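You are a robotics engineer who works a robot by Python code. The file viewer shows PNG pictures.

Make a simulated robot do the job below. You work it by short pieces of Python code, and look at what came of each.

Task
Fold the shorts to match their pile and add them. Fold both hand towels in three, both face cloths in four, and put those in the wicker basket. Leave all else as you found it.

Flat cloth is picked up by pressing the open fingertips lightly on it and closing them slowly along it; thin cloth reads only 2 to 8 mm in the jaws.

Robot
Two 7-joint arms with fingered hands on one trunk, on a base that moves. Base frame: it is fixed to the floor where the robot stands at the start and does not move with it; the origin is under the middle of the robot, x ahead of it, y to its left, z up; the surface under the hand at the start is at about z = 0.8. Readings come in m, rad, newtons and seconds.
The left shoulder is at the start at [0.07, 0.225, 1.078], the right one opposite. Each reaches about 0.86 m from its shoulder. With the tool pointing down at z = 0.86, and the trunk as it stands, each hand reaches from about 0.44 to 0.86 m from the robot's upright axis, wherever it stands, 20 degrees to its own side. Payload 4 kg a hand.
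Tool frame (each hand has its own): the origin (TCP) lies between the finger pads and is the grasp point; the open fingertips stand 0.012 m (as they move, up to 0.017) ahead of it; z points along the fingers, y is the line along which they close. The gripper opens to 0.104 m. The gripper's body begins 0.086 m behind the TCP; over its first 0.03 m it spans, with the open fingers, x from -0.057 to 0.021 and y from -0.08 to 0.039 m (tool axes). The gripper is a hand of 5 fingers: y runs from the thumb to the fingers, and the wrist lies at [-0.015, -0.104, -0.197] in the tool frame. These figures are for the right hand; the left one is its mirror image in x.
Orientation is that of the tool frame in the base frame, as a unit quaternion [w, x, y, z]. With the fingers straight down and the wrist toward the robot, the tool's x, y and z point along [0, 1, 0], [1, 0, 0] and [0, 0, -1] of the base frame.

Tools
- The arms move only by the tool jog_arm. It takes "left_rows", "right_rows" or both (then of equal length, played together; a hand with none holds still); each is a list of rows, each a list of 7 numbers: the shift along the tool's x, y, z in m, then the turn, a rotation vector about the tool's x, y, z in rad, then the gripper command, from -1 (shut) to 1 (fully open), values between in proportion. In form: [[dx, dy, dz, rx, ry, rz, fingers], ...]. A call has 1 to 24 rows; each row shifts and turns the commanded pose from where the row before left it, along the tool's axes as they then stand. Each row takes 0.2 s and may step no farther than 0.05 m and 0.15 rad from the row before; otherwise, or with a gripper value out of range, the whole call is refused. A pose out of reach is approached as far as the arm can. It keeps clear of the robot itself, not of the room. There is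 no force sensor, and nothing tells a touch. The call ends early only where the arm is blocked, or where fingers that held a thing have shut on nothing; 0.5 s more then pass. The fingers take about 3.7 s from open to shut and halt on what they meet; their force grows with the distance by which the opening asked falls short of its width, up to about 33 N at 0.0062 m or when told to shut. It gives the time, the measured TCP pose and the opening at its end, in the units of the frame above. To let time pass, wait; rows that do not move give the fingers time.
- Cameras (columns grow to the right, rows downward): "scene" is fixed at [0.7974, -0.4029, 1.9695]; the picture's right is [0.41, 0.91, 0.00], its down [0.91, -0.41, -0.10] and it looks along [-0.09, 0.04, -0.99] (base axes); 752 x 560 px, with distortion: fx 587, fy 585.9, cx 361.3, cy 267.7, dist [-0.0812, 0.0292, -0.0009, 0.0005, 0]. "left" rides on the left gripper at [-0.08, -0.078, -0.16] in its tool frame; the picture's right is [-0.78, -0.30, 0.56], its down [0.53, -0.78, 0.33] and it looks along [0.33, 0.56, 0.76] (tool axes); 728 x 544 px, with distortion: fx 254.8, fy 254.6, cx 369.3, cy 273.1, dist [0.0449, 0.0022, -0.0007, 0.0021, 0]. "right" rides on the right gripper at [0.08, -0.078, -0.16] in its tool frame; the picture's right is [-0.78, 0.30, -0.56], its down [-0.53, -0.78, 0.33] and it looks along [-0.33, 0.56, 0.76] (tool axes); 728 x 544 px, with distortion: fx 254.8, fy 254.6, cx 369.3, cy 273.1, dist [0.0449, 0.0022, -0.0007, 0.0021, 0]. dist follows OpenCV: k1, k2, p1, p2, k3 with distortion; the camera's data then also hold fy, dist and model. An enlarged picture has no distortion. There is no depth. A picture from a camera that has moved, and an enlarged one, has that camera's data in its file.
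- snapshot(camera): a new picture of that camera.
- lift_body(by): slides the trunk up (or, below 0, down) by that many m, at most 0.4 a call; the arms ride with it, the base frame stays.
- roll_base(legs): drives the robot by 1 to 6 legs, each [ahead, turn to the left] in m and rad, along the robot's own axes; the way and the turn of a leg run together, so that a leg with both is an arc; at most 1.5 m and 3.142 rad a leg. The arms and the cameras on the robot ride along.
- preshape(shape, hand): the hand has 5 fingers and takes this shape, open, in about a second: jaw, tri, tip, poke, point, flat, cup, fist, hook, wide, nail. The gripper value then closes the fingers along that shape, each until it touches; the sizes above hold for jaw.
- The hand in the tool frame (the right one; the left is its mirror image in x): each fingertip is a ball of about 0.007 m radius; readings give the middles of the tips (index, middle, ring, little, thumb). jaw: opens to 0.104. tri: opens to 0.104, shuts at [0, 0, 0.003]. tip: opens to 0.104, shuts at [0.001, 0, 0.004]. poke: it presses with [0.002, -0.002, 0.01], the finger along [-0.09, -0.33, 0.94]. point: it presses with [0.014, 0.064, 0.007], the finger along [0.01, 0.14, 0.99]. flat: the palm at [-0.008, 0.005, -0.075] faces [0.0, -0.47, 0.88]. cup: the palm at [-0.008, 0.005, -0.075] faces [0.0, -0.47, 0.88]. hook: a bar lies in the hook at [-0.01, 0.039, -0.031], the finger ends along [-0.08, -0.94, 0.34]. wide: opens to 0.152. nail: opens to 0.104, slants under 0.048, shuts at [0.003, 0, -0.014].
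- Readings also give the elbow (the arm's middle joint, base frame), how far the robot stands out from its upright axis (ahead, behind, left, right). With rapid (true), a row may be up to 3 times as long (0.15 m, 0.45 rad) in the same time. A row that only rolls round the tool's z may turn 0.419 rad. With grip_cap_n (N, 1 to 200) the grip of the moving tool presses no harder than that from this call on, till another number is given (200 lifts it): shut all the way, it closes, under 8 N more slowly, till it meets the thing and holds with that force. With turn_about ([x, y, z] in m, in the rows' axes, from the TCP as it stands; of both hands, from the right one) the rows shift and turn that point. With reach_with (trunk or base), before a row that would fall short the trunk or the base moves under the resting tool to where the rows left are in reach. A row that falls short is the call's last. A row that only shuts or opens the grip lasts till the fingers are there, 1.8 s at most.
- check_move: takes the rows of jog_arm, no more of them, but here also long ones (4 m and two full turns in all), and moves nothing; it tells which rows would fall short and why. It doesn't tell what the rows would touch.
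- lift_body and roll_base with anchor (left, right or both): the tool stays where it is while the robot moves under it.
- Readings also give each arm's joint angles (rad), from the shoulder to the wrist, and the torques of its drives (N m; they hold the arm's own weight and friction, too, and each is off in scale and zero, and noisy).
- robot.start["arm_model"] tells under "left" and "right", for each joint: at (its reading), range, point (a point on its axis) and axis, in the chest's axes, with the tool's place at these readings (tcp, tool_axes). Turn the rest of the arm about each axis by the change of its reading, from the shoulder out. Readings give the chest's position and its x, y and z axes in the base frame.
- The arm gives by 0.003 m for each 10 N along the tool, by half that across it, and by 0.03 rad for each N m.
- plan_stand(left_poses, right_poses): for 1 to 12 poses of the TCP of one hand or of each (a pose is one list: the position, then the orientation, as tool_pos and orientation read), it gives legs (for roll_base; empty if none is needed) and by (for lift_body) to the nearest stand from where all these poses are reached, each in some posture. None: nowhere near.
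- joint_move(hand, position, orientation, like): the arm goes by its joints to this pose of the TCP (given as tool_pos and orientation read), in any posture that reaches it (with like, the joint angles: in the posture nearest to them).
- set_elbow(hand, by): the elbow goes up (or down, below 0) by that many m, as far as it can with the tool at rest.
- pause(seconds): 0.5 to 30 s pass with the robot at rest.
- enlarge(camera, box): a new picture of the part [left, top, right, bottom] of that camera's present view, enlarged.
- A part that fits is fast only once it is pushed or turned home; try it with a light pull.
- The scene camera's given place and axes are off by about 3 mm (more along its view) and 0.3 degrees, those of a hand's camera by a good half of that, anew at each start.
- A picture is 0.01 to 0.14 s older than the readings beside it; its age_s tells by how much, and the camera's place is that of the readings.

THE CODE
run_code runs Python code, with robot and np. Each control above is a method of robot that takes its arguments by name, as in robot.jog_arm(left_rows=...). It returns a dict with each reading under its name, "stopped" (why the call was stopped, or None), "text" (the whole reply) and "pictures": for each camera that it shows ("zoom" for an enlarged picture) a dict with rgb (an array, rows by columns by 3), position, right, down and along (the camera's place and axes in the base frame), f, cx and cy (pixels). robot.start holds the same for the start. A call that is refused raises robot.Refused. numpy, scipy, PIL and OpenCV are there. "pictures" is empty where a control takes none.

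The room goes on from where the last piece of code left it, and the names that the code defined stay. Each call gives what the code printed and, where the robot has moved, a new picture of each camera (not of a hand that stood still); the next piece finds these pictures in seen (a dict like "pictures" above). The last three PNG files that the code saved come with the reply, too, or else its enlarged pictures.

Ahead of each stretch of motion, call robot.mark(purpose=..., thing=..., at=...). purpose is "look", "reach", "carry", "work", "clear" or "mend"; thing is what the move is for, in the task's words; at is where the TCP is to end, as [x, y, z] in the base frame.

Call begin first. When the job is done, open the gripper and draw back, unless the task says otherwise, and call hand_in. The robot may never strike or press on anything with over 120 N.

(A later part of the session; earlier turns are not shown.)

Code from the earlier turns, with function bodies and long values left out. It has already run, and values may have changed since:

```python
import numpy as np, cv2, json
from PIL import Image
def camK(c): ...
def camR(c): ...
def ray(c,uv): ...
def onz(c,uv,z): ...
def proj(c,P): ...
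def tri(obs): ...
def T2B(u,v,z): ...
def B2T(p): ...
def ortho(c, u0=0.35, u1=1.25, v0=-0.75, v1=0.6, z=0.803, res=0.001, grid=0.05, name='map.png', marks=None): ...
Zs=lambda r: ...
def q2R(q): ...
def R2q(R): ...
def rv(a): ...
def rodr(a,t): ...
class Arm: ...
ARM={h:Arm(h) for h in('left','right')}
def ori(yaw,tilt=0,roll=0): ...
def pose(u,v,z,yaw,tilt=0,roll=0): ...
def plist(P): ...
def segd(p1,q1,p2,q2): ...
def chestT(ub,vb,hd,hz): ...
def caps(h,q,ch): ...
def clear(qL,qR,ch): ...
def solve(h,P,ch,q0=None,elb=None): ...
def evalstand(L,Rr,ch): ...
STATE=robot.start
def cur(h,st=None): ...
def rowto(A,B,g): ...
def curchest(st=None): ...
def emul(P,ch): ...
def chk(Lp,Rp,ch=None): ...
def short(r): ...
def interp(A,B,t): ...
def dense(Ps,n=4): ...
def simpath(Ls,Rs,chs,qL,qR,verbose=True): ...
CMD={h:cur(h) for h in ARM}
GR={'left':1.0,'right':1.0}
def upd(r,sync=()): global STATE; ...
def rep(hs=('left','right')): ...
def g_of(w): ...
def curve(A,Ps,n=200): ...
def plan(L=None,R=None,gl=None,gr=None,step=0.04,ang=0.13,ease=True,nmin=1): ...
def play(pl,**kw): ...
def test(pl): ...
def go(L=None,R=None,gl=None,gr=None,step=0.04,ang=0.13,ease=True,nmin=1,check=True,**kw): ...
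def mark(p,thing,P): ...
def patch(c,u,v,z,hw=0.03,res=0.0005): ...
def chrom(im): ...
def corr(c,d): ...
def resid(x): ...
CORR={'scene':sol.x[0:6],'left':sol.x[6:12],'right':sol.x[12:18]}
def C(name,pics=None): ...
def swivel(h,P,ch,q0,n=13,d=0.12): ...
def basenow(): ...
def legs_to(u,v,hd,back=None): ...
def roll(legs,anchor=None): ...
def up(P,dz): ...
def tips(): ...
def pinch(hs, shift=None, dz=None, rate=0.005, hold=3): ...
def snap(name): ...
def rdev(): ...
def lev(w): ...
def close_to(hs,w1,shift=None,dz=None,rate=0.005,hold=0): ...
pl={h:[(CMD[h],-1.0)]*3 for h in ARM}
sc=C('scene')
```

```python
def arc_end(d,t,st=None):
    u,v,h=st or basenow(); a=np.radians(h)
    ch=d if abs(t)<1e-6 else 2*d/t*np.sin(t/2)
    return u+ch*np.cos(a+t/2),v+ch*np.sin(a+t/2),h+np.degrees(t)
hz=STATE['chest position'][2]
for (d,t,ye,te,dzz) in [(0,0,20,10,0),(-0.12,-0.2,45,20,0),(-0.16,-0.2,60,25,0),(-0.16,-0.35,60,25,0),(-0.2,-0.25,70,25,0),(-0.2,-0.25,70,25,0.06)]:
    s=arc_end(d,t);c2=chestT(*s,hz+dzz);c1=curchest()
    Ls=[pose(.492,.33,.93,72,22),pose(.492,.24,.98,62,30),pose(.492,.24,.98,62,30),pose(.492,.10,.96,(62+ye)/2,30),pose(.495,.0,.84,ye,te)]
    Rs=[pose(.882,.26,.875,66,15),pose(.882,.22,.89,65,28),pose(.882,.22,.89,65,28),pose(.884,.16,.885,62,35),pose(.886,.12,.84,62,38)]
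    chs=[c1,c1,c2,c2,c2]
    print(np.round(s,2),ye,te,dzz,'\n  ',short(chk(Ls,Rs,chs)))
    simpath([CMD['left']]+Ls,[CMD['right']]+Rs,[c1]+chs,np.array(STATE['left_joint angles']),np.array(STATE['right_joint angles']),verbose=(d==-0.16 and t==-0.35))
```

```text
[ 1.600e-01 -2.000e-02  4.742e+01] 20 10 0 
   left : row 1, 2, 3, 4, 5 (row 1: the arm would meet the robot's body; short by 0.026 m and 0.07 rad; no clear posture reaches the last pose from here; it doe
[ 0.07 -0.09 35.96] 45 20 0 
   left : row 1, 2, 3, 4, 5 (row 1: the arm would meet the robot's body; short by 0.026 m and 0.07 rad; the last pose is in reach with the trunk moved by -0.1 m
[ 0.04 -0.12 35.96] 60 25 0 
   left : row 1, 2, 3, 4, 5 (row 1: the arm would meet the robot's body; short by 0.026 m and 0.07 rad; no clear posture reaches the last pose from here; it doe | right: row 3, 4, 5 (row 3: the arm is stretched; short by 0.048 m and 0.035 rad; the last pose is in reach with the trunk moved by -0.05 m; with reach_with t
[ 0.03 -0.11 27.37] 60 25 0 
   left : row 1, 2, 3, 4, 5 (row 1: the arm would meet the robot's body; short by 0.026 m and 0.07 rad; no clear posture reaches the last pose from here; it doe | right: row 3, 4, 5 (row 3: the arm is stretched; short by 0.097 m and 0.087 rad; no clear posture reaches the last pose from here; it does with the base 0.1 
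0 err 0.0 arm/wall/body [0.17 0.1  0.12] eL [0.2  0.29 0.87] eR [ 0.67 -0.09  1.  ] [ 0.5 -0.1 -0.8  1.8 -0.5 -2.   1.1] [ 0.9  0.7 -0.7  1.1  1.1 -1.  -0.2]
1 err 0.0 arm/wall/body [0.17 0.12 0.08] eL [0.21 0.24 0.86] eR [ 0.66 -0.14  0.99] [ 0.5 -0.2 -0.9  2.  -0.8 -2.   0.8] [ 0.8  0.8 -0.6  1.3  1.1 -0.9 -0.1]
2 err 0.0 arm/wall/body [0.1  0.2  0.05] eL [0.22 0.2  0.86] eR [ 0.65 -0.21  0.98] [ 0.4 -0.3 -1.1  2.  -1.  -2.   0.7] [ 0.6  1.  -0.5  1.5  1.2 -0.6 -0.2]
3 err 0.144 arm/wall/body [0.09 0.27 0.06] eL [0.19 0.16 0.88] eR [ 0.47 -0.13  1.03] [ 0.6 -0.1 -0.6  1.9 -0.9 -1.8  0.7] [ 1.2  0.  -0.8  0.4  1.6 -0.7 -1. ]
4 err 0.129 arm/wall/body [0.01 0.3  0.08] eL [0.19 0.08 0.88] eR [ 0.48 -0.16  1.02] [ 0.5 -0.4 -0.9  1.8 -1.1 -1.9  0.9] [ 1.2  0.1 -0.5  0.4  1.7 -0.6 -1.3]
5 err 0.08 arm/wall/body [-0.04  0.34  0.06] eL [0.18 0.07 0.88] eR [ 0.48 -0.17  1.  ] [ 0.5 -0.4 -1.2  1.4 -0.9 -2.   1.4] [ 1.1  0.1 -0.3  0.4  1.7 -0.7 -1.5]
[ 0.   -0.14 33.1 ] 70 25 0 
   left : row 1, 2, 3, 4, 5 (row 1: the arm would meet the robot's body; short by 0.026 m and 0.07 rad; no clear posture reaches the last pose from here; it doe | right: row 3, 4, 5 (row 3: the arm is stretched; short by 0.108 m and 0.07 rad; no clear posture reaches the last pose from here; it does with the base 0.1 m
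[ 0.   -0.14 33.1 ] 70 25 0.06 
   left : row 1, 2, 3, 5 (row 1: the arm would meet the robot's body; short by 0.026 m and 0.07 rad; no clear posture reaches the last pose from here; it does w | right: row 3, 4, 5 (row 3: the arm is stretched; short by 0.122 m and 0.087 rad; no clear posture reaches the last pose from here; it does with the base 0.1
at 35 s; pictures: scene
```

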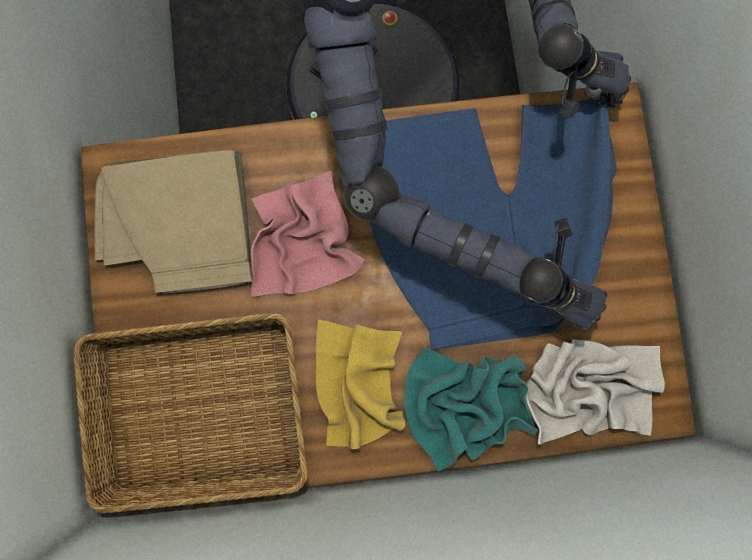

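```python
qL0=np.array(STATE['left_joint angles']);qR0=np.array(STATE['right_joint angles'])
print('now');
for i,q,e,m in swivel('left',CMD['left'],curchest(),qL0,n=13,d=0.2)[12::2]: print(i,q.round(2),e.round(2),round(m,2))
for (d,t,dzz) in [(0,-0.3,0),(-0.06,-0.2,0),(-0.08,-0.25,0),(-0.12,-0.1,0)]:
    s=arc_end(d,t);c2=chestT(*s,hz+dzz)
    qR,eR,_=solve('right',pose(.882,.20,.89,55,35),c2,qR0); qR2,eR2,_=solve('right',pose(.886,.12,.84,55,38),c2,qR0)
    print(np.round(s,2),'R',round(eR,3),qR.round(1),qR2.round(1))
    for ye,te in[(20,10),(45,15)]:
        L=pose(.495,.0,.84,ye,te)
        for i,q,e,m in swivel('left',L,c2,np.array([1.2,0,-1.5,1.7,0.3,-1.6,1.4]),n=7,d=0.25)[1::3]: print('   ',ye,q.round(2),e.round(2),round(m,2),np.round(clear(q,qR2,c2),2))
```

```text
now
0 [ 0.58 -0.06 -0.85  1.79 -0.46 -2.01  1.13] [0.19 0.31 0.87] -0.01
1 [ 0.65 -0.01 -0.92  1.79 -0.35 -2.05  1.23] [0.19 0.33 0.89] -0.04
3 [ 0.8   0.09 -1.08  1.79 -0.11 -2.09  1.44] [0.19 0.38 0.92] -0.09
5 [ 0.96  0.16 -1.25  1.79  0.13 -2.09  1.65] [0.2  0.41 0.96] -0.08
7 [ 1.13  0.2  -1.43  1.79  0.37 -2.05  1.85] [0.21 0.44 1.  ] -0.04
9 [ 1.31  0.21 -1.62  1.79  0.59 -1.96  2.03] [0.22 0.45 1.05] 0.05
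11 [ 1.5   0.18 -1.82  1.79  0.79 -1.83  2.19] [0.23 0.46 1.11] 0.17
[ 1.600e-01 -2.000e-02  3.023e+01] R 0.0 [ 0.7  0.6 -0.6  1.4  0.8 -0.5 -0. ] [ 0.6  0.7 -0.6  1.4  1.2 -0.3 -0.3]
    20 [ 0.33 -0.21 -1.4   2.01 -0.52 -1.93  0.98] [0.24 0.19 0.84] 0.08 [0.05 0.24 0.01]
    20 [ 0.71 -0.18 -1.59  2.01 -0.11 -2.06  1.41] [0.33 0.25 0.9 ] -0.05 [0.05 0.21 0.02]
    20 [ 0.96 -0.2  -1.72  2.01  0.18 -2.05  1.7 ] [0.37 0.27 0.96] -0.04 [0.05 0.19 0.02]
    20 [ 1.35 -0.3  -1.9   2.01  0.59 -1.89  2.12] [0.42 0.27 1.07] 0.11 [0.05 0.19 0.02]
    20 [ 1.78 -0.47 -2.05  2.01  0.91 -1.58  2.46] [0.43 0.21 1.19] -0.07 [0.05 0.24 0.02]
    45 [ 0.32 -0.36 -1.47  1.77 -0.76 -2.16  1.27] [0.26 0.15 0.85] -0.15 [ 0.03  0.24 -0.  ]
    45 [ 0.66 -0.35 -1.63  1.77 -0.27 -2.33  1.65] [0.33 0.19 0.9 ] -0.32 [0.03 0.24 0.03]
    45 [ 0.86 -0.38 -1.73  1.77  0.08 -2.35  1.93] [0.37 0.21 0.94] -0.34 [0.03 0.24 0.03]
    45 [ 1.18 -0.44 -1.87  1.77  0.59 -2.24  2.33] [0.41 0.21 1.02] -0.23 [0.03 0.24 0.04]
    45 [ 1.56 -0.57 -2.    1.77  1.04 -1.96  2.63] [0.43 0.18 1.13] -0.17 [0.03 0.24 0.04]
[ 0.11 -0.05 35.96] R 0.0 [ 0.8  0.6 -0.6  1.2  0.9 -0.5 -0.1] [ 0.6  0.7 -0.6  1.3  1.4 -0.3 -0.5]
    20 [ 0.36 -0.23 -1.28  1.92 -0.42 -1.77  0.87] [0.19 0.16 0.85] 0.17 [0.06 0.29 0.04]
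    20 [ 0.76 -0.16 -1.51  1.92 -0.04 -1.87  1.3 ] [0.26 0.24 0.91] 0.13 [0.06 0.22 0.07]
    20 [ 1.02 -0.17 -1.67  1.92  0.22 -1.85  1.58] [0.3  0.27 0.97] 0.16 [0.06 0.19 0.07]
    20 [ 1.43 -0.25 -1.9   1.92  0.59 -1.67  1.99] [0.35 0.27 1.09] 0.15 [0.06 0.19 0.07]
    20 [ 1.86 -0.44 -2.1   1.92  0.87 -1.36  2.34] [0.36 0.21 1.21] -0.04 [0.06 0.25 0.07]
    45 [ 0.36 -0.37 -1.37  1.7  -0.7  -1.99  1.2 ] [0.21 0.12 0.86] 0.01 [0.03 0.29 0.02]
    45 [ 0.71 -0.34 -1.57  1.7  -0.22 -2.16  1.56] [0.27 0.18 0.91] -0.15 [0.03 0.28 0.06]
    45 [ 0.94 -0.35 -1.69  1.7   0.11 -2.17  1.83] [0.31 0.2  0.96] -0.16 [0.03 0.25 0.07]
    45 [ 1.29 -0.42 -1.87  1.7   0.6  -2.05  2.21] [0.35 0.21 1.05] -0.04 [0.03 0.25 0.07]
    45 [ 1.68 -0.56 -2.04  1.7   1.02 -1.76  2.5 ] [0.37 0.17 1.16] -0.16 [0.03 0.29 0.07]
[ 0.1  -0.07 33.1 ] R 0.0 [ 0.9  0.4 -0.7  1.   1.1 -0.5 -0.3] [ 0.7  0.6 -0.6  1.1  1.5 -0.3 -0.7]
    20 [ 0.38 -0.2  -1.21  1.92 -0.4  -1.76  0.87] [0.18 0.16 0.85] 0.2 [0.05 0.3  0.05]
    20 [ 0.78 -0.11 -1.46  1.92 -0.02 -1.86  1.29] [0.25 0.24 0.91] 0.15 [0.05 0.22 0.09]
    20 [ 1.04 -0.1  -1.63  1.92  0.23 -1.83  1.58] [0.3  0.27 0.97] 0.18 [0.05 0.19 0.09]
    20 [ 1.45 -0.18 -1.89  1.92  0.59 -1.65  1.98] [0.34 0.27 1.09] 0.22 [0.05 0.19 0.09]
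    20 [ 1.86 -0.37 -2.12  1.92  0.87 -1.34  2.33] [0.35 0.21 1.22] 0.03 [0.05 0.25 0.09]
    45 [ 0.39 -0.34 -1.31  1.71 -0.69 -1.98  1.19] [0.2  0.12 0.86] 0.02 [0.03 0.3  0.04]
    45 [ 0.74 -0.29 -1.52  1.71 -0.21 -2.14  1.56] [0.27 0.18 0.91] -0.13 [0.03 0.28 0.08]
    45 [ 0.96 -0.29 -1.65  1.71  0.12 -2.15  1.83] [0.31 0.2  0.96] -0.15 [0.03 0.26 0.09]
    45 [ 1.3  -0.35 -1.85  1.71  0.6  -2.03  2.21] [0.35 0.21 1.05] -0.02 [0.03 0.25 0.09]
    45 [ 1.69 -0.5  -2.05  1.71  1.02 -1.74  2.49] [0.36 0.17 1.16] -0.09 [0.03 0.29 0.09]
[ 0.07 -0.1  41.69] R 0.0 [ 0.9  0.6 -0.6  1.   1.1 -0.4 -0.3] [ 0.7  0.7 -0.5  1.1  1.6 -0.3 -0.8]
    20 [ 0.4  -0.28 -1.17  1.79 -0.33 -1.62  0.76] [0.14 0.12 0.86] 0.12 [0.06 0.34 0.05]
    20 [ 0.8  -0.17 -1.44  1.79  0.03 -1.69  1.18] [0.2  0.21 0.92] 0.23 [0.06 0.24 0.11]
    20 [ 1.07 -0.16 -1.62  1.79  0.27 -1.65  1.46] [0.23 0.25 0.98] 0.24 [0.06 0.21 0.12]
    20 [ 1.49 -0.24 -1.9   1.79  0.6  -1.46  1.86] [0.27 0.25 1.11] 0.16 [0.06 0.21 0.12]
    20 [ 1.9  -0.44 -2.15  1.79  0.86 -1.15  2.22] [0.29 0.19 1.22] -0.04 [0.06 0.27 0.12]
    45 [ 0.39 -0.41 -1.28  1.6  -0.65 -1.82  1.12] [0.16 0.08 0.87] -0.01 [0.03 0.34 0.03]
    45 [ 0.76 -0.35 -1.51  1.6  -0.18 -1.98  1.48] [0.22 0.16 0.92] 0.03 [0.03 0.3  0.09]
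    45 [ 1.   -0.35 -1.66  1.6   0.14 -1.98  1.74] [0.25 0.19 0.97] 0.03 [0.03 0.27 0.11]
    45 [ 1.36 -0.42 -1.88  1.6   0.6  -1.85  2.1 ] [0.29 0.19 1.07] -0.02 [0.03 0.27 0.11]
    45 [ 1.76 -0.57 -2.09  1.6   1.01 -1.56  2.38] [0.3  0.15 1.18] -0.17 [0.03 0.31 0.11]
at 35 s; pictures: none, as the robot has not moved
```

```python
s=arc_end(-0.08,-0.22);c2=chestT(*s,hz);c1=curchest()
Ls=[pose(.492,.335,.925,58,8),pose(.492,.24,.98,35,14),pose(.492,.24,.98,35,14),pose(.492,.10,.96,28,16),pose(.495,.0,.84,25,10)]
Rs=[pose(.882,.255,.872,63,15),pose(.882,.215,.885,58,30),pose(.882,.215,.885,58,30),pose(.884,.16,.88,56,35),pose(.886,.12,.84,56,38)]
chs=[c1,c1,c2,c2,c2]
print(np.round(s,2),chk(Ls,Rs,chs)['text'][:700])
simpath([CMD['left']]+Ls,[CMD['right']]+Rs,[c1]+chs,qL0,qR0);
```

```text
[ 0.1  -0.07 34.82] left hand would fall short: row 2, 3, 4 (row 2: the arm would meet the robot's body; short by 0.105 m and 0.401 rad; another posture of the arm reaches the last pose; with reach_with the robot looks for a place from which the rows are in reach)
left fingertips at the last pose, as now bent (base frame): [[0.565, -0.037, 0.838], [0.549, -0.021, 0.839], [0.541, -0.007, 0.841], [0.537, 0.007, 0.853], [0.551, -0.035, 0.844]]
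right fingertips at the last pose, as now bent (base frame): [[0.954, 0.06, 0.846], [0.967, 0.049, 0.844], [0.974, 0.034, 0.843], [0.981, 0.019, 0.855], [0.951, 0.045, 0.843]]
0 err 0.0 arm/wall/body [0.17 0.1  0.12] eL [0.2  0.29 0.87] eR [ 0.67 -0.09  1.  ] [ 0.5 -0.1 -0.8  1.8 -0.5 -2.   1.1] [ 0.9  0.7 -0.7  1.1  1.1 -1.  -0.2]
1 err 0.0 arm/wall/body [0.18 0.11 0.09] eL [0.21 0.25 0.87] eR [ 0.66 -0.15  0.99] [ 0.5 -0.2 -0.7  2.  -0.5 -2.   0.6] [ 0.8  0.8 -0.6  1.4  1.  -0.9 -0.1]
2 err 0.0 arm/wall/body [0.16 0.17 0.06] eL [0.23 0.21 0.87] eR [ 0.64 -0.22  0.98] [ 0.4 -0.4 -0.8  2.2 -0.5 -2.   0.4] [ 0.5  1.  -0.4  1.6  0.9 -0.5  0.2]
3 err 0.0 arm/wall/body [0.19 0.23 0.07] eL [0.22 0.18 0.87] eR [ 0.57 -0.17  0.99] [ 0.5 -0.2 -0.5  2.2 -0.4 -1.9  0.3] [ 1.   0.5 -0.7  0.9  1.2 -0.5 -0.4]
4 err 0.0 arm/wall/body [0.12 0.27 0.04] eL [0.2  0.12 0.86] eR [ 0.56 -0.23  0.97] [ 0.4 -0.3 -0.9  2.1 -0.6 -1.9  0.5] [ 0.8  0.6 -0.7  1.1  1.2 -0.4 -0.4]
5 err 0.0 arm/wall/body [ 0.05  0.3  -0.02] eL [0.15 0.09 0.84] eR [ 0.55 -0.26  0.95] [ 0.2 -0.3 -1.1  1.9 -0.6 -1.7  0.7] [ 0.7  0.6 -0.6  1.1  1.5 -0.3 -0.7]
at 35 s; pictures: scene
```

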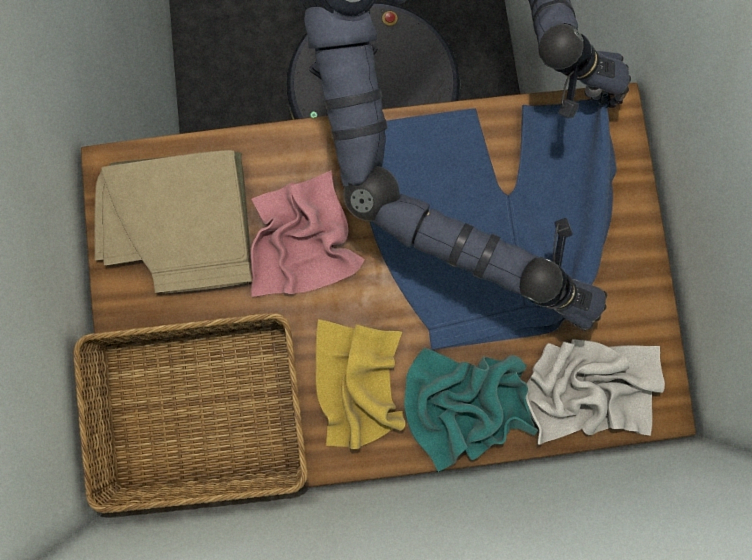

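```python
L1=pose(.492,.34,.915,52,6);R1=pose(.882,.258,.868,60,24)
for dzz in (0,0.04):
  c2=chestT(*s,hz+dzz)
  q,e,_=solve('left',L1,c2,qL0);qr,er,_=solve('right',R1,c2,qR0);print(dzz,q.round(2),qr.round(2),er)
  for i,q_,e,m in swivel('left',L1,c2,q,n=15,d=0.2)[14::2]: print(i,q_.round(2),e.round(2),round(m,2))
print(short(chk([L1,L1],[R1,R1],[c1,chestT(*s,hz)])))
c2=chestT(*s,hz)
simpath([L1]+Ls[2:],[R1]+Rs[2:],[c2]*4,np.array([1.3,0.35,-1.4,1.9,0.6,-1.8,1.6]),qR0);
```

```text
0 [ 0.66  0.14 -0.58  1.95 -0.1  -1.93  0.78] [ 1.13  0.25 -0.66  0.59  1.19 -0.6  -0.58] 3.260200412944481e-08
0 [ 0.66  0.14 -0.58  1.95 -0.1  -1.93  0.78] [0.18 0.31 0.89] 0.08
1 [ 0.72  0.22 -0.66  1.95  0.01 -1.94  0.89] [0.18 0.33 0.91] 0.07
3 [ 0.85  0.36 -0.84  1.95  0.21 -1.91  1.11] [0.17 0.38 0.94] 0.09
5 [ 1.02  0.47 -1.05  1.95  0.39 -1.86  1.3 ] [0.16 0.42 0.99] 0.15
7 [ 1.21  0.54 -1.28  1.95  0.55 -1.77  1.48] [0.16 0.44 1.04] 0.24
9 [ 1.42  0.57 -1.52  1.95  0.69 -1.66  1.64] [0.17 0.45 1.1 ] 0.35
11 [ 1.63  0.56 -1.77  1.95  0.81 -1.53  1.78] [0.17 0.45 1.15] 0.48
13 [ 1.84  0.5  -2.01  1.95  0.92 -1.37  1.91] [0.18 0.44 1.21] 0.55
0.04 [ 0.59  0.18 -0.62  1.93 -0.11 -1.83  0.83] [ 1.13  0.19 -0.62  0.42  1.32 -0.54 -0.8 ] 3.3446754012715224e-08
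0 [ 0.59  0.18 -0.62  1.93 -0.11 -1.83  0.83] [0.16 0.31 0.92] 0.17
1 [ 0.65  0.25 -0.7   1.93 -0.01 -1.84  0.94] [0.16 0.33 0.93] 0.17
3 [ 0.8   0.39 -0.9   1.93  0.18 -1.82  1.15] [0.15 0.38 0.97] 0.18
5 [ 0.97  0.49 -1.12  1.93  0.35 -1.77  1.35] [0.15 0.42 1.02] 0.24
7 [ 1.17  0.55 -1.35  1.93  0.5  -1.69  1.53] [0.16 0.44 1.07] 0.32
9 [ 1.38  0.57 -1.6   1.93  0.63 -1.59  1.69] [0.17 0.45 1.12] 0.42
11 [ 1.59  0.54 -1.85  1.93  0.75 -1.47  1.84] [0.18 0.45 1.18] 0.54
13 [ 1.8   0.46 -2.1   1.93  0.85 -1.32  1.98] [0.19 0.44 1.24] 0.47
every row is in reach
left fingertips at the last pose, as n
0 err 0.0 arm/wall/body [0.21 0.01 0.27] eL [0.17 0.45 1.06] eR [ 0.57 -0.1   1.02] [ 1.3  0.6 -1.4  2.   0.6 -1.7  1.5] [ 1.1  0.2 -0.7  0.6  1.2 -0.6 -0.6]
1 err 0.0 arm/wall/body [0.22 0.01 0.19] eL [0.21 0.43 1.09] eR [ 0.57 -0.17  0.98] [ 1.4  0.4 -1.4  2.2  0.6 -1.8  1.5] [ 1.   0.4 -0.6  0.9  1.1 -0.6 -0.4]
2 err 0.0 arm/wall/body [0.11 0.05 0.11] eL [0.29 0.34 1.07] eR [ 0.56 -0.22  0.96] [ 1.4  0.1 -1.5  2.1  0.5 -2.   1.7] [ 0.8  0.6 -0.6  1.1  1.2 -0.5 -0.4]
3 err 0.0 arm/wall/body [0.04 0.13 0.09] eL [0.31 0.26 1.01] eR [ 0.54 -0.25  0.94] [ 1.2 -0.2 -1.7  1.9  0.4 -1.8  1.8] [ 0.7  0.6 -0.5  1.1  1.5 -0.4 -0.8]
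at 35 s; pictures: scene
```

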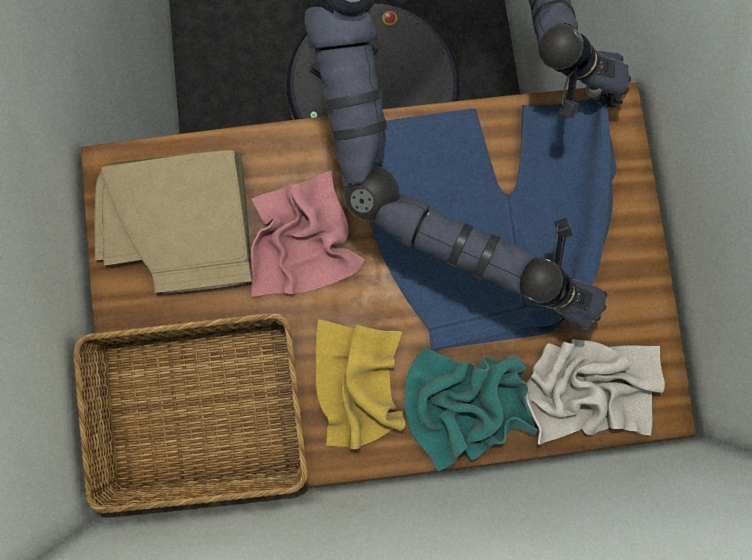

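```python
mark('work','shorts',pose(.495,.0,.84,25,10))
L1=pose(.492,.325,.918,52,6);R1=pose(.882,.252,.868,60,24)
r=go(L=[L1],R=[R1],step=0.025,ang=0.1);rep()
r=roll([[-0.08,-0.22]],anchor='both')
if not r['stopped']:
    r=upd(robot.set_elbow(hand='left',by=float(1.0-STATE['left_elbow'][2])));rep();print(STATE['stands out'])
```

```text
left T [0.4921 0.3273 0.9174] dev [ 0.1  2.3 -0.6] 0.003 w 0.003 elb [0.2  0.3  0.87] q [ 0.58 -0.11 -0.78  2.03 -0.26 -2.01  0.72]
right T [0.8822 0.252  0.8684] dev [ 0.2 -0.   0.4] 0.006 w 0.0053 elb [ 0.65 -0.17  0.97] q [ 0.64  0.86 -0.53  1.46  0.96 -0.65  0.04]
base [ 0.157 -0.015] 47.4 chest 1.14 t 36.3
left T [0.4929 0.3261 0.9175] dev [0. 0. 0.] 0.0 w 0.003 elb [0.19 0.28 0.88] q [ 0.61  0.04 -0.53  1.96 -0.21 -1.94  0.69]
right T [0.8833 0.2501 0.8682] dev [0. 0. 0.] 0.0 w 0.0051 elb [ 0.57 -0.11  1.01] q [ 1.12  0.27 -0.66  0.62  1.19 -0.61 -0.56]
base [ 0.098 -0.063] 34.7 chest 1.14 t 39.4
left T [0.4928 0.3261 0.9174] dev [-0.1  0.1 -0.1] 0.003 w 0.003 elb [0.17 0.42 1.  ] q [ 1.06  0.45 -1.09  1.97  0.42 -1.88  1.36]
right T [0.8832 0.2502 0.8679] dev [-0.   0.1 -0.3] 0.0 w 0.0051 elb [ 0.57 -0.11  1.01] q [ 1.12  0.27 -0.66  0.62  1.19 -0.61 -0.56]
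base [ 0.098 -0.063] 34.7 chest 1.14 t 40.9
[0.87, 0.27, 0.43, 0.37]
at 41 s; pictures: scene, right, left
```

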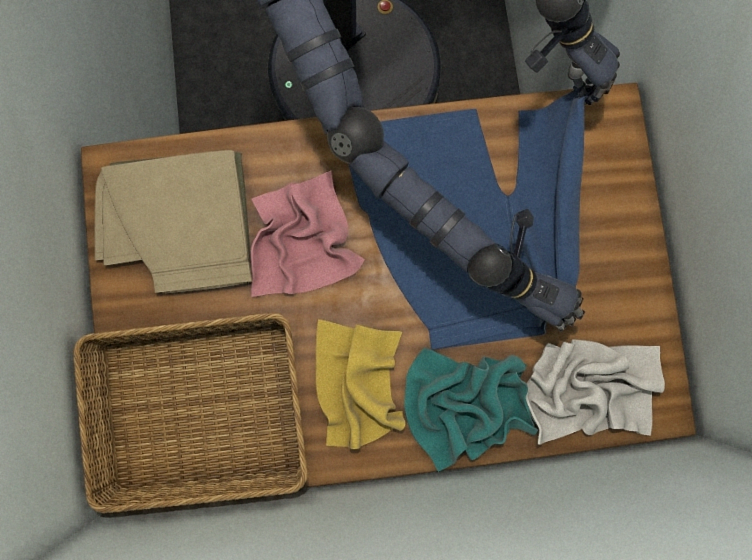

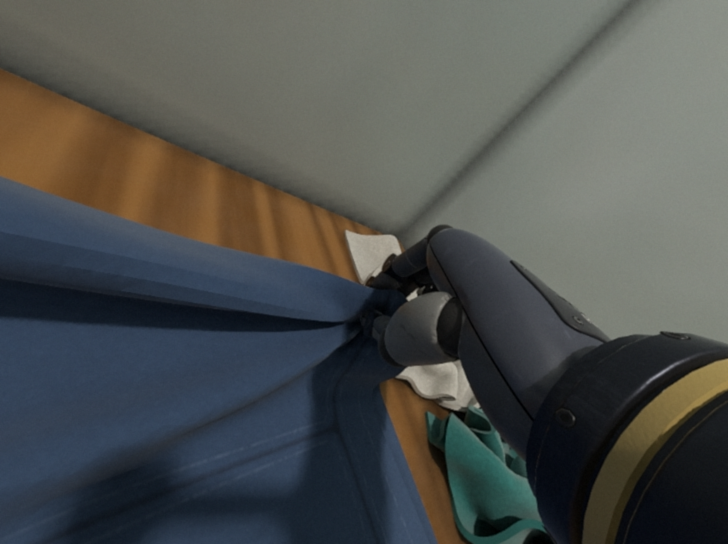

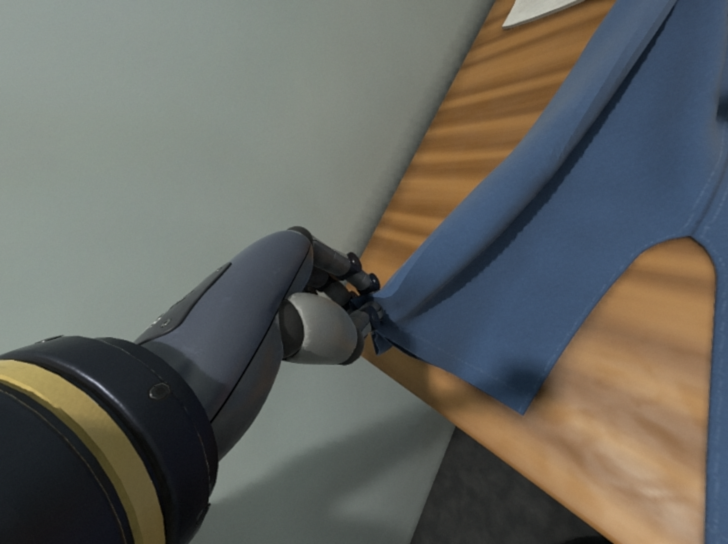

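```python
Lw=[pose(.492,.21,.99,35,12),pose(.493,.09,.955,28,14),pose(.495,.03,.89,25,12)]
Rw=[pose(.883,.20,.888,58,32),pose(.885,.155,.88,57,36),pose(.886,.13,.858,56,38)]
r=go(L=Lw,R=Rw,step=0.028,ang=0.1);rep()
ortho(snap('scene'),0.40,1.02,-0.2,0.4,z=0.806,res=0.0008,name='a.png');
```

```text
left T [0.4951 0.0295 0.8897] dev [ 0.1 -0.5 -0.3] 0.004 w 0.0023 elb [0.32 0.29 1.06] q [ 1.33 -0.12 -1.68  1.97  0.49 -1.86  1.8 ]
right T [0.8853 0.1293 0.8581] dev [-0.7 -0.7  0.1] 0.002 w 0.0051 elb [ 0.54 -0.24  0.94] q [ 0.72  0.6  -0.51  1.13  1.39 -0.42 -0.65]
base [ 0.098 -0.063] 34.7 chest 1.139 t 44.2
at 44 s; pictures: scene, right, left, a.png
```

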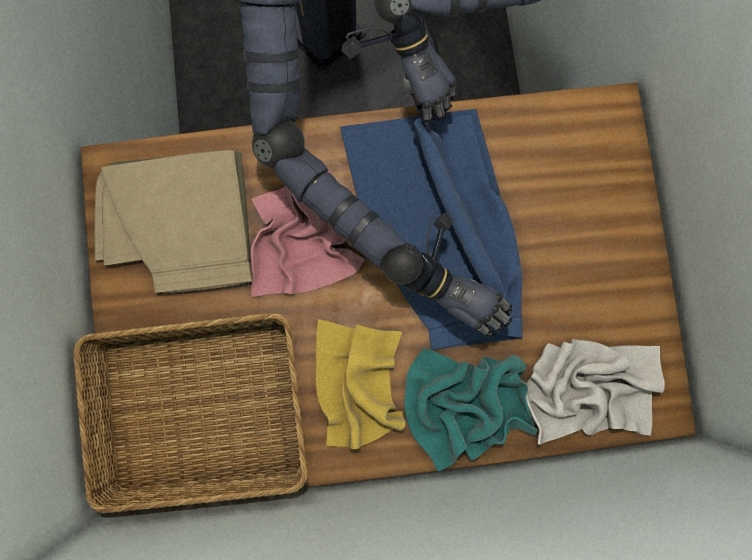

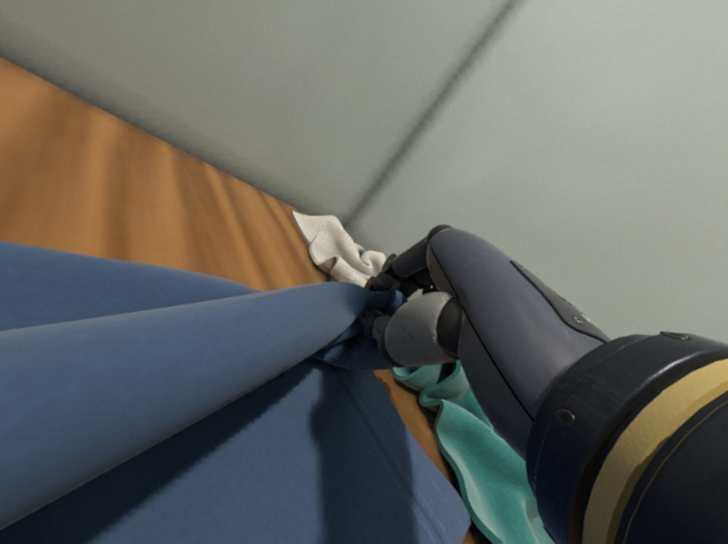

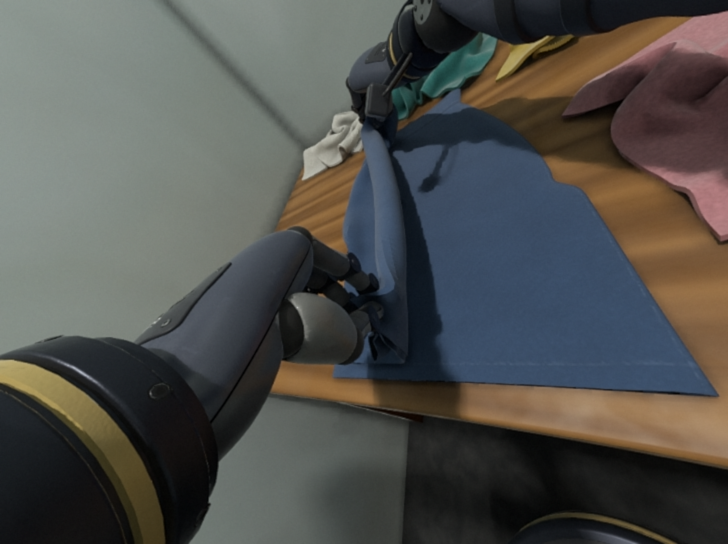

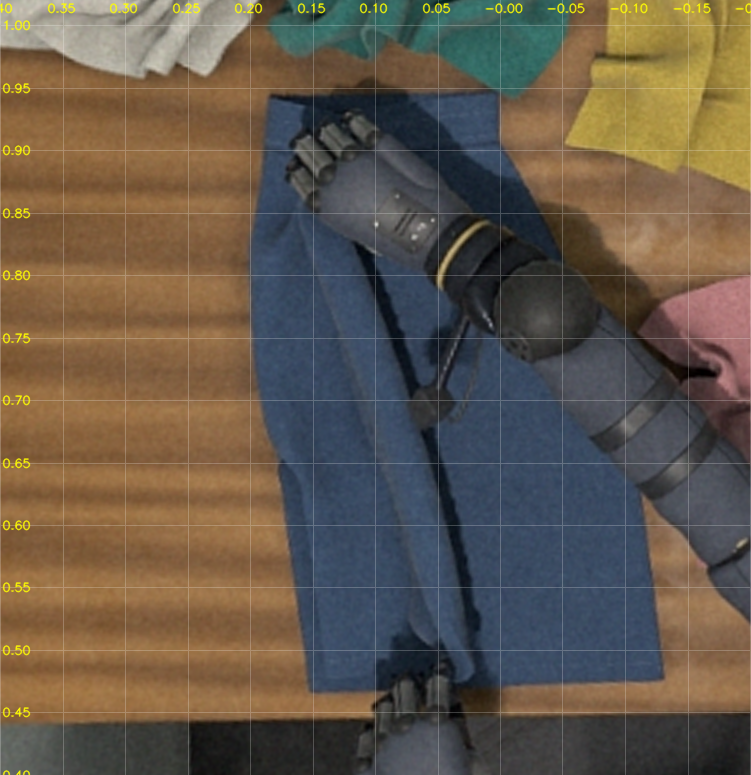

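```python
Lw=[pose(.497,.008,.842,28,10,10)]
Rw=[pose(.888,.122,.845,60,48)]
r=go(L=Lw,R=Rw,step=0.02,ang=0.08);rep()
mark('clear','shorts',pose(.50,-0.02,.85,28,10,10))
r=go(L=[pose(.497,.0,.845,28,10,10)],R=[pose(.888,.112,.852,60,42)],gl=[g_of(0.06)],gr=[g_of(0.06)],nmin=11,ease=False);rep()
```

```text
left T [0.4976 0.0081 0.843 ] dev [0.6 0.1 1. ] 0.003 w 0.0023 elb [0.32 0.23 1.  ] q [ 1.12 -0.27 -1.68  1.73  0.35 -2.    1.64]
right T [0.8876 0.1217 0.8448] dev [-0.4 -0.3 -0.2] 0.008 w 0.0051 elb [ 0.52 -0.22  0.91] q [ 0.63  0.46 -0.22  1.    1.86 -0.53 -1.38]
base [ 0.098 -0.063] 34.7 chest 1.14 t 45.8
left T [ 4.973e-01 -1.000e-04  8.452e-01] dev [ 0.3 -0.1  0.2] 0.004 w 0.0591 elb [0.32 0.22 1.  ] q [ 1.11 -0.3  -1.68  1.72  0.35 -2.01  1.64]
right T [0.8886 0.1123 0.8522] dev [0.6 0.3 0.2] 0.005 w 0.0593 elb [ 0.54 -0.25  0.93] q [ 0.68  0.57 -0.39  1.05  1.76 -0.49 -1.11]
base [ 0.098 -0.063] 34.7 chest 1.14 t 48.5
at 48 s; pictures: scene, right, left
```

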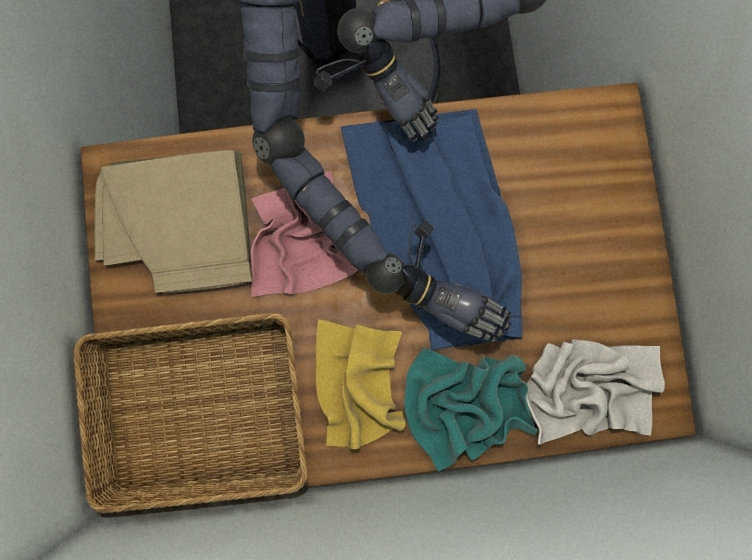

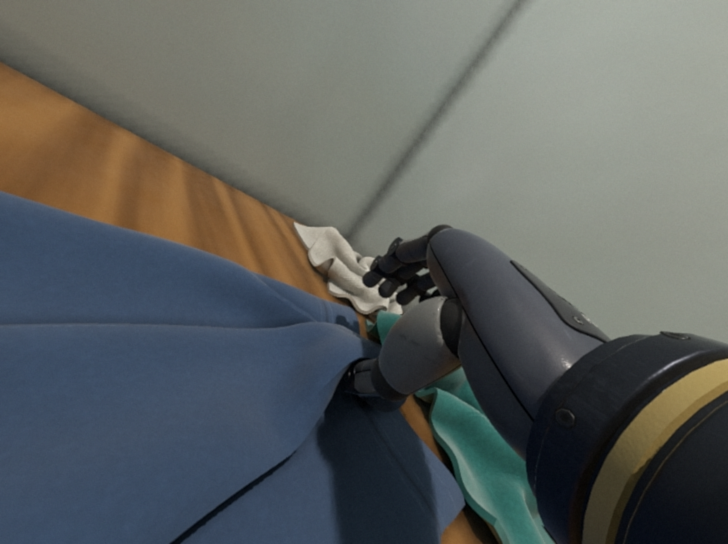

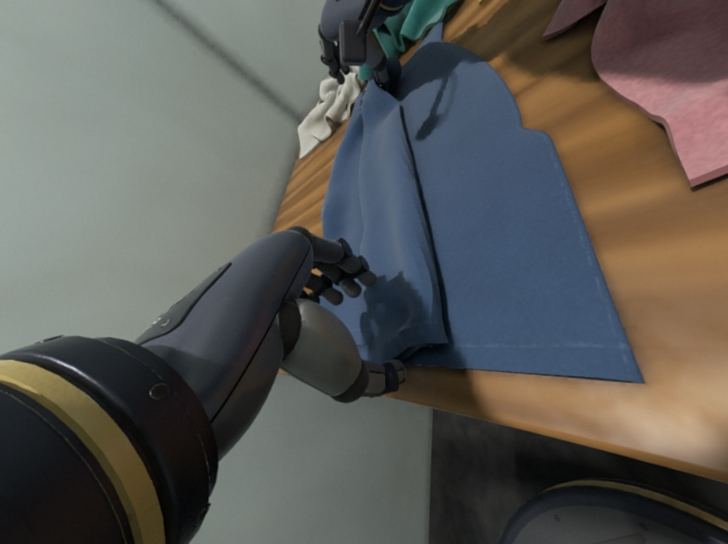

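```python
def zoomT(u0,u1,v0,v1,z=0.806,res=0.0005,name='a.png',grid=0.05,cam='scene',gamma=None,marks=None):
    c=snap(cam); px=proj(c,[T2B(u,v,z) for u in(u0,u1) for v in(v0,v1)])
    W,H=c['rgb'].shape[1],c['rgb'].shape[0]
    box=[int(max(0,px[:,0].min()-4)),int(max(0,px[:,1].min()-4)),int(min(W,px[:,0].max()+4)),int(min(H,px[:,1].max()+4))]
    zc=corr(robot.enlarge(camera=cam,box=box)['pictures']['zoom'],CORR[cam])
    if gamma: zc['rgb']=np.clip((zc['rgb']/255.)**gamma*255,0,255).astype(np.uint8)
    ortho(zc,u0,u1,v0,v1,z=z,res=res,name=name,grid=grid,marks=marks); return zc
zoomT(0.42,0.98,-0.16,0.24,res=0.0006,gamma=0.7)
r=robot.enlarge(camera='left',box=[300,60,560,400]);Image.fromarray(np.clip((Zs(r)['rgb']/255.)**0.7*255,0,255).astype(np.uint8)).save('b.png')
r=robot.enlarge(camera='right',box=[150,220,480,500]);Image.fromarray(np.clip((Zs(r)['rgb']/255.)**0.7*255,0,255).astype(np.uint8)).save('c.png')
```

```text
at 48 s; pictures: a.png, b.png, c.png
```

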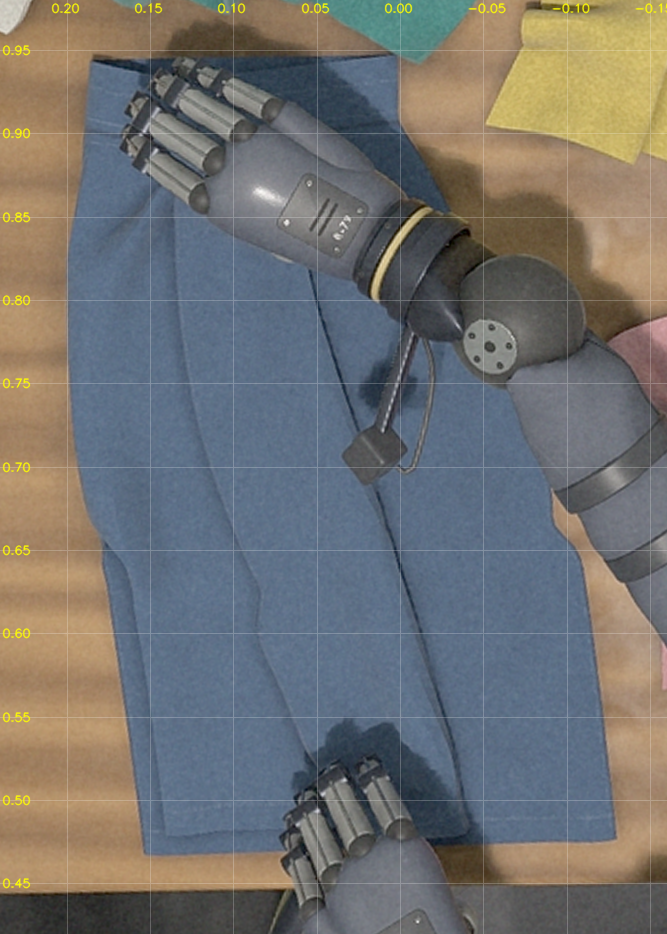

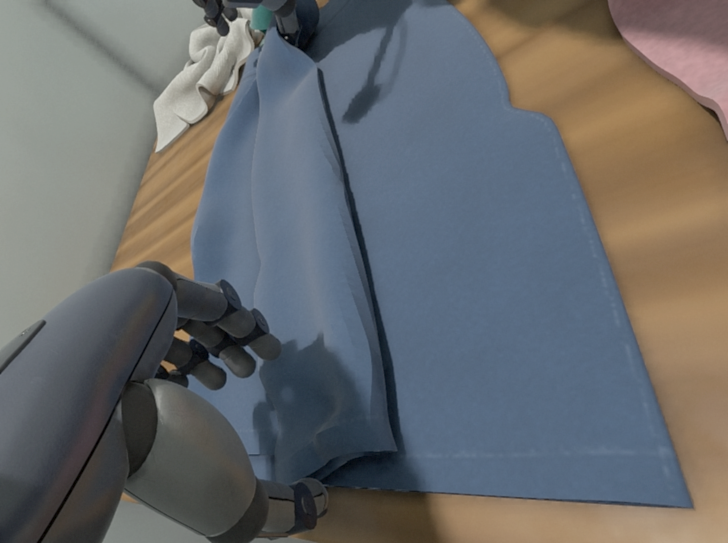

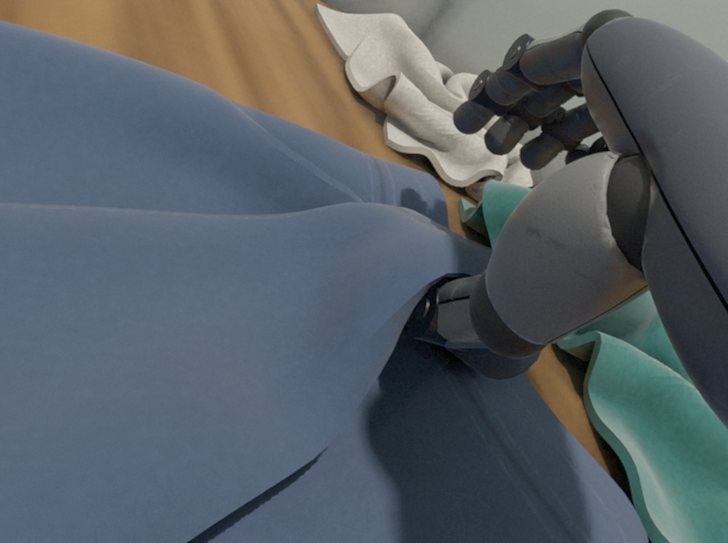

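```python
mark('mend','shorts',pose(.50,-0.10,.82,-10))
Lw=[pose(.498,.02,.858,22,5,5),pose(.50,.05,.86,15,0),pose(.50,.066,.845,12,-3)]
Rw=[pose(.885,.085,.862,60,34),pose(.862,.10,.875,58,10),pose(.835,.12,.855,56,-5)]
endL=[pose(.50,.066,.821,12,-3),pose(.50,-0.10,.821,-15,-3)];endR=[pose(.835,.12,.822,56,-5),pose(.84,-0.04,.822,45,-5)]
print(short(chk(Lw+endL,Rw+endR)))
simpath([CMD['left']]+Lw+endL,[CMD['right']]+Rw+endR,[curchest()]*6,np.array(STATE['left_joint angles']),np.array(STATE['right_joint angles']));
r=go(L=Lw,R=Rw,step=0.025,ang=0.12);rep()
zoomT(0.42,0.98,-0.16,0.24,res=0.0006,gamma=0.7);
```

```text
every row is in reach
left fingertips at the last pose, as n
0 err 0.001 arm/wall/body [0.02 0.23 0.1 ] eL [0.33 0.22 1.03] eR [ 0.54 -0.25  0.93] [ 1.2 -0.3 -1.7  1.7  0.5 -2.   1.7] [ 0.7  0.6 -0.4  1.1  1.7 -0.5 -1.1]
1 err 0.0 arm/wall/body [0.03 0.18 0.1 ] eL [0.32 0.28 1.03] eR [ 0.55 -0.28  0.96] [ 1.2 -0.2 -1.7  1.9  0.5 -1.8  1.6] [ 0.7  0.7 -0.5  1.2  1.6 -0.5 -0.8]
2 err 0.0 arm/wall/body [0.09 0.13 0.12] eL [0.29 0.33 1.03] eR [ 0.59 -0.25  1.02] [ 1.2  0.  -1.6  1.9  0.6 -1.6  1.5] [ 1.   0.7 -0.8  1.2  1.2 -0.9 -0.2]
3 err 0.0 arm/wall/body [0.11 0.11 0.15] eL [0.28 0.35 1.03] eR [ 0.6  -0.19  1.03] [ 1.2  0.1 -1.6  1.9  0.7 -1.6  1.4] [ 1.1  0.6 -0.9  1.   1.1 -1.1 -0.1]
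4 err 0.0 arm/wall/body [0.11 0.11 0.17] eL [0.28 0.34 1.02] eR [ 0.59 -0.19  1.02] [ 1.2  0.1 -1.6  1.9  0.6 -1.5  1.4] [ 1.1  0.6 -0.9  1.   1.1 -1.1 -0.1]
5 err 0.0 arm/wall/body [0.07 0.14 0.13] eL [0.33 0.24 1.02] eR [ 0.57 -0.33  1.02] [ 1.2 -0.3 -1.7  1.7  0.7 -1.3  1.1] [ 0.9  1.  -0.8  1.3  1.1 -1.1  0.1]
left T [0.4998 0.0651 0.8445] dev [-0.2 -0.9 -0.5] 0.003 w 0.0591 elb [0.27 0.34 1.  ] q [ 1.13  0.08 -1.49  1.91  0.59 -1.61  1.31]
right T [0.836  0.12   0.8551] dev [1.  0.  0.1] 0.007 w 0.0603 elb [ 0.59 -0.19  1.03] q [ 1.14  0.55 -0.9   0.98  1.09 -1.15 -0.11]
base [ 0.098 -0.063] 34.7 chest 1.14 t 50.7
at 51 s; pictures: scene, right, left, a.png
```

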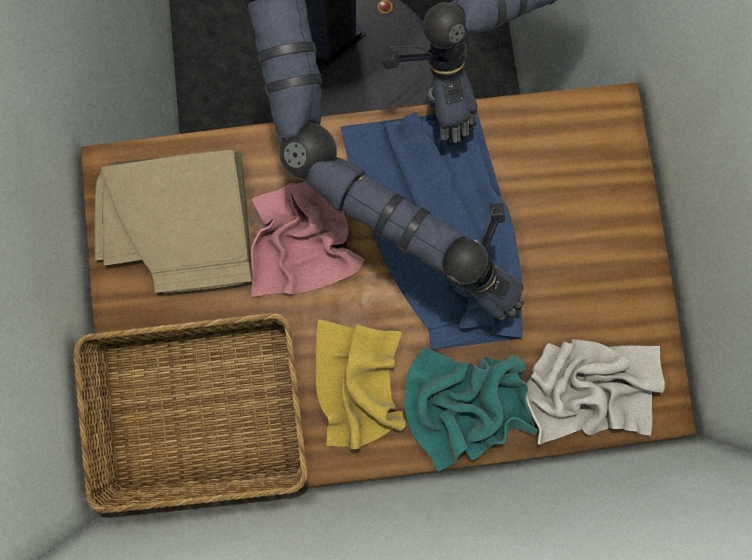

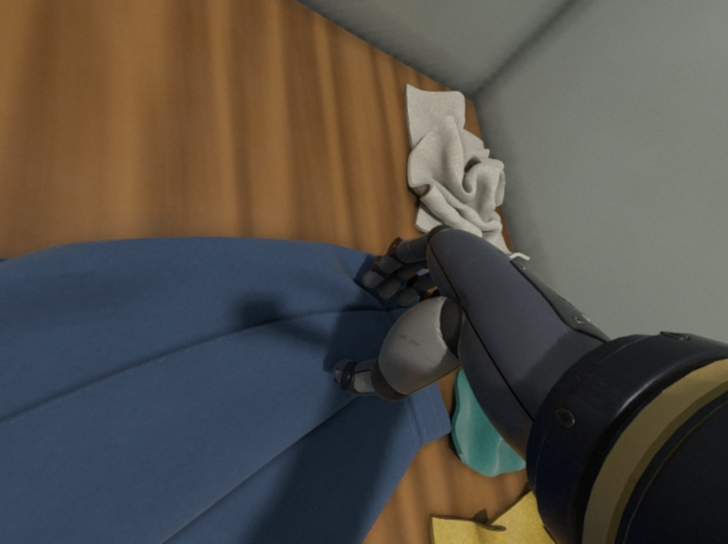

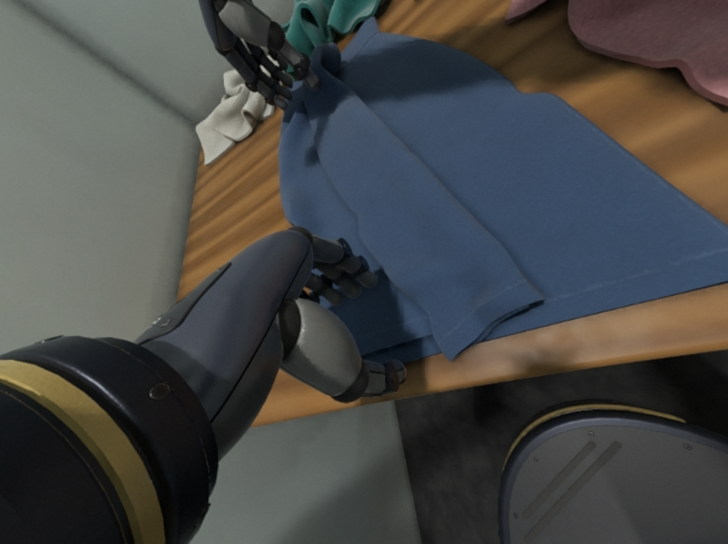

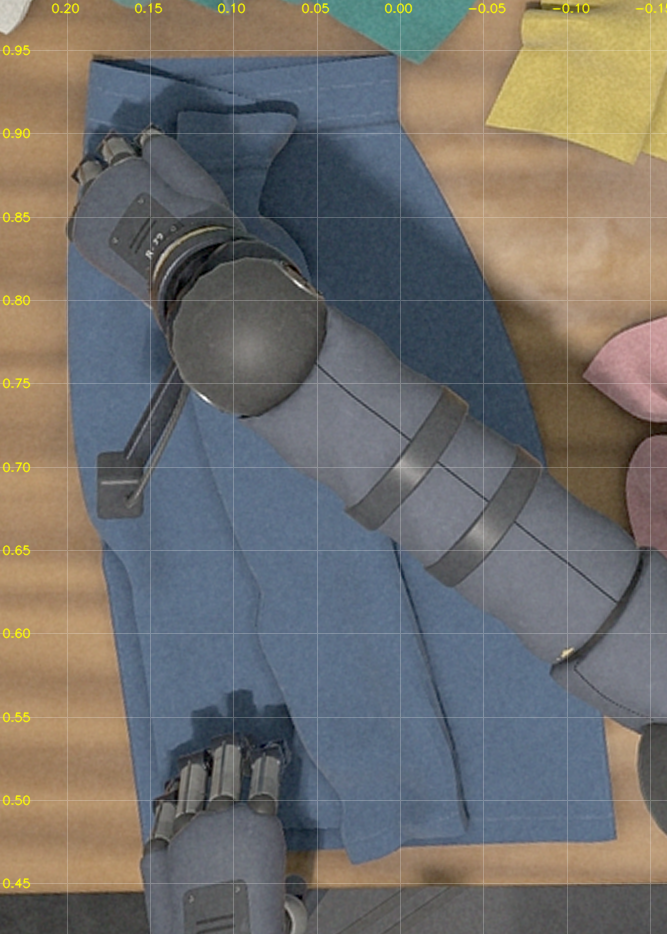

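```python
Lw=[pose(.50,.073,.8215,12,-3),pose(.507,-0.005,.8215,2,-3)]
Rw=[pose(.835,.121,.8227,56,-5),pose(.845,.05,.8227,54,-5)]
r=go(L=Lw,R=Rw,step=[0.012,0.014]);rep();rdev()
zoomT(0.42,0.98,-0.16,0.24,res=0.0007,gamma=0.7);
```

```text
left T [ 0.5068 -0.0061  0.8216] dev [-0.2 -1.1  0.1] 0.006 w 0.0591 elb [0.29 0.29 0.99] q [ 1.1  -0.08 -1.57  1.78  0.56 -1.52  1.24]
right T [0.8452 0.0506 0.8231] dev [0.2 0.6 0.4] 0.007 w 0.0605 elb [ 0.59 -0.25  1.02] q [ 1.03  0.71 -0.88  1.09  1.14 -1.09 -0.13]
base [ 0.098 -0.063] 34.7 chest 1.139 t 53.1
left rot dev [ 0.0024  0.0035 -0.0046] tip z [0.8163 0.8159 0.8201 0.8313 0.8205]
right rot dev [-0.0023  0.0034 -0.0054] tip z [0.8173 0.8162 0.8202 0.8315 0.823 ]
at 53 s; pictures: scene, right, left, a.png
```

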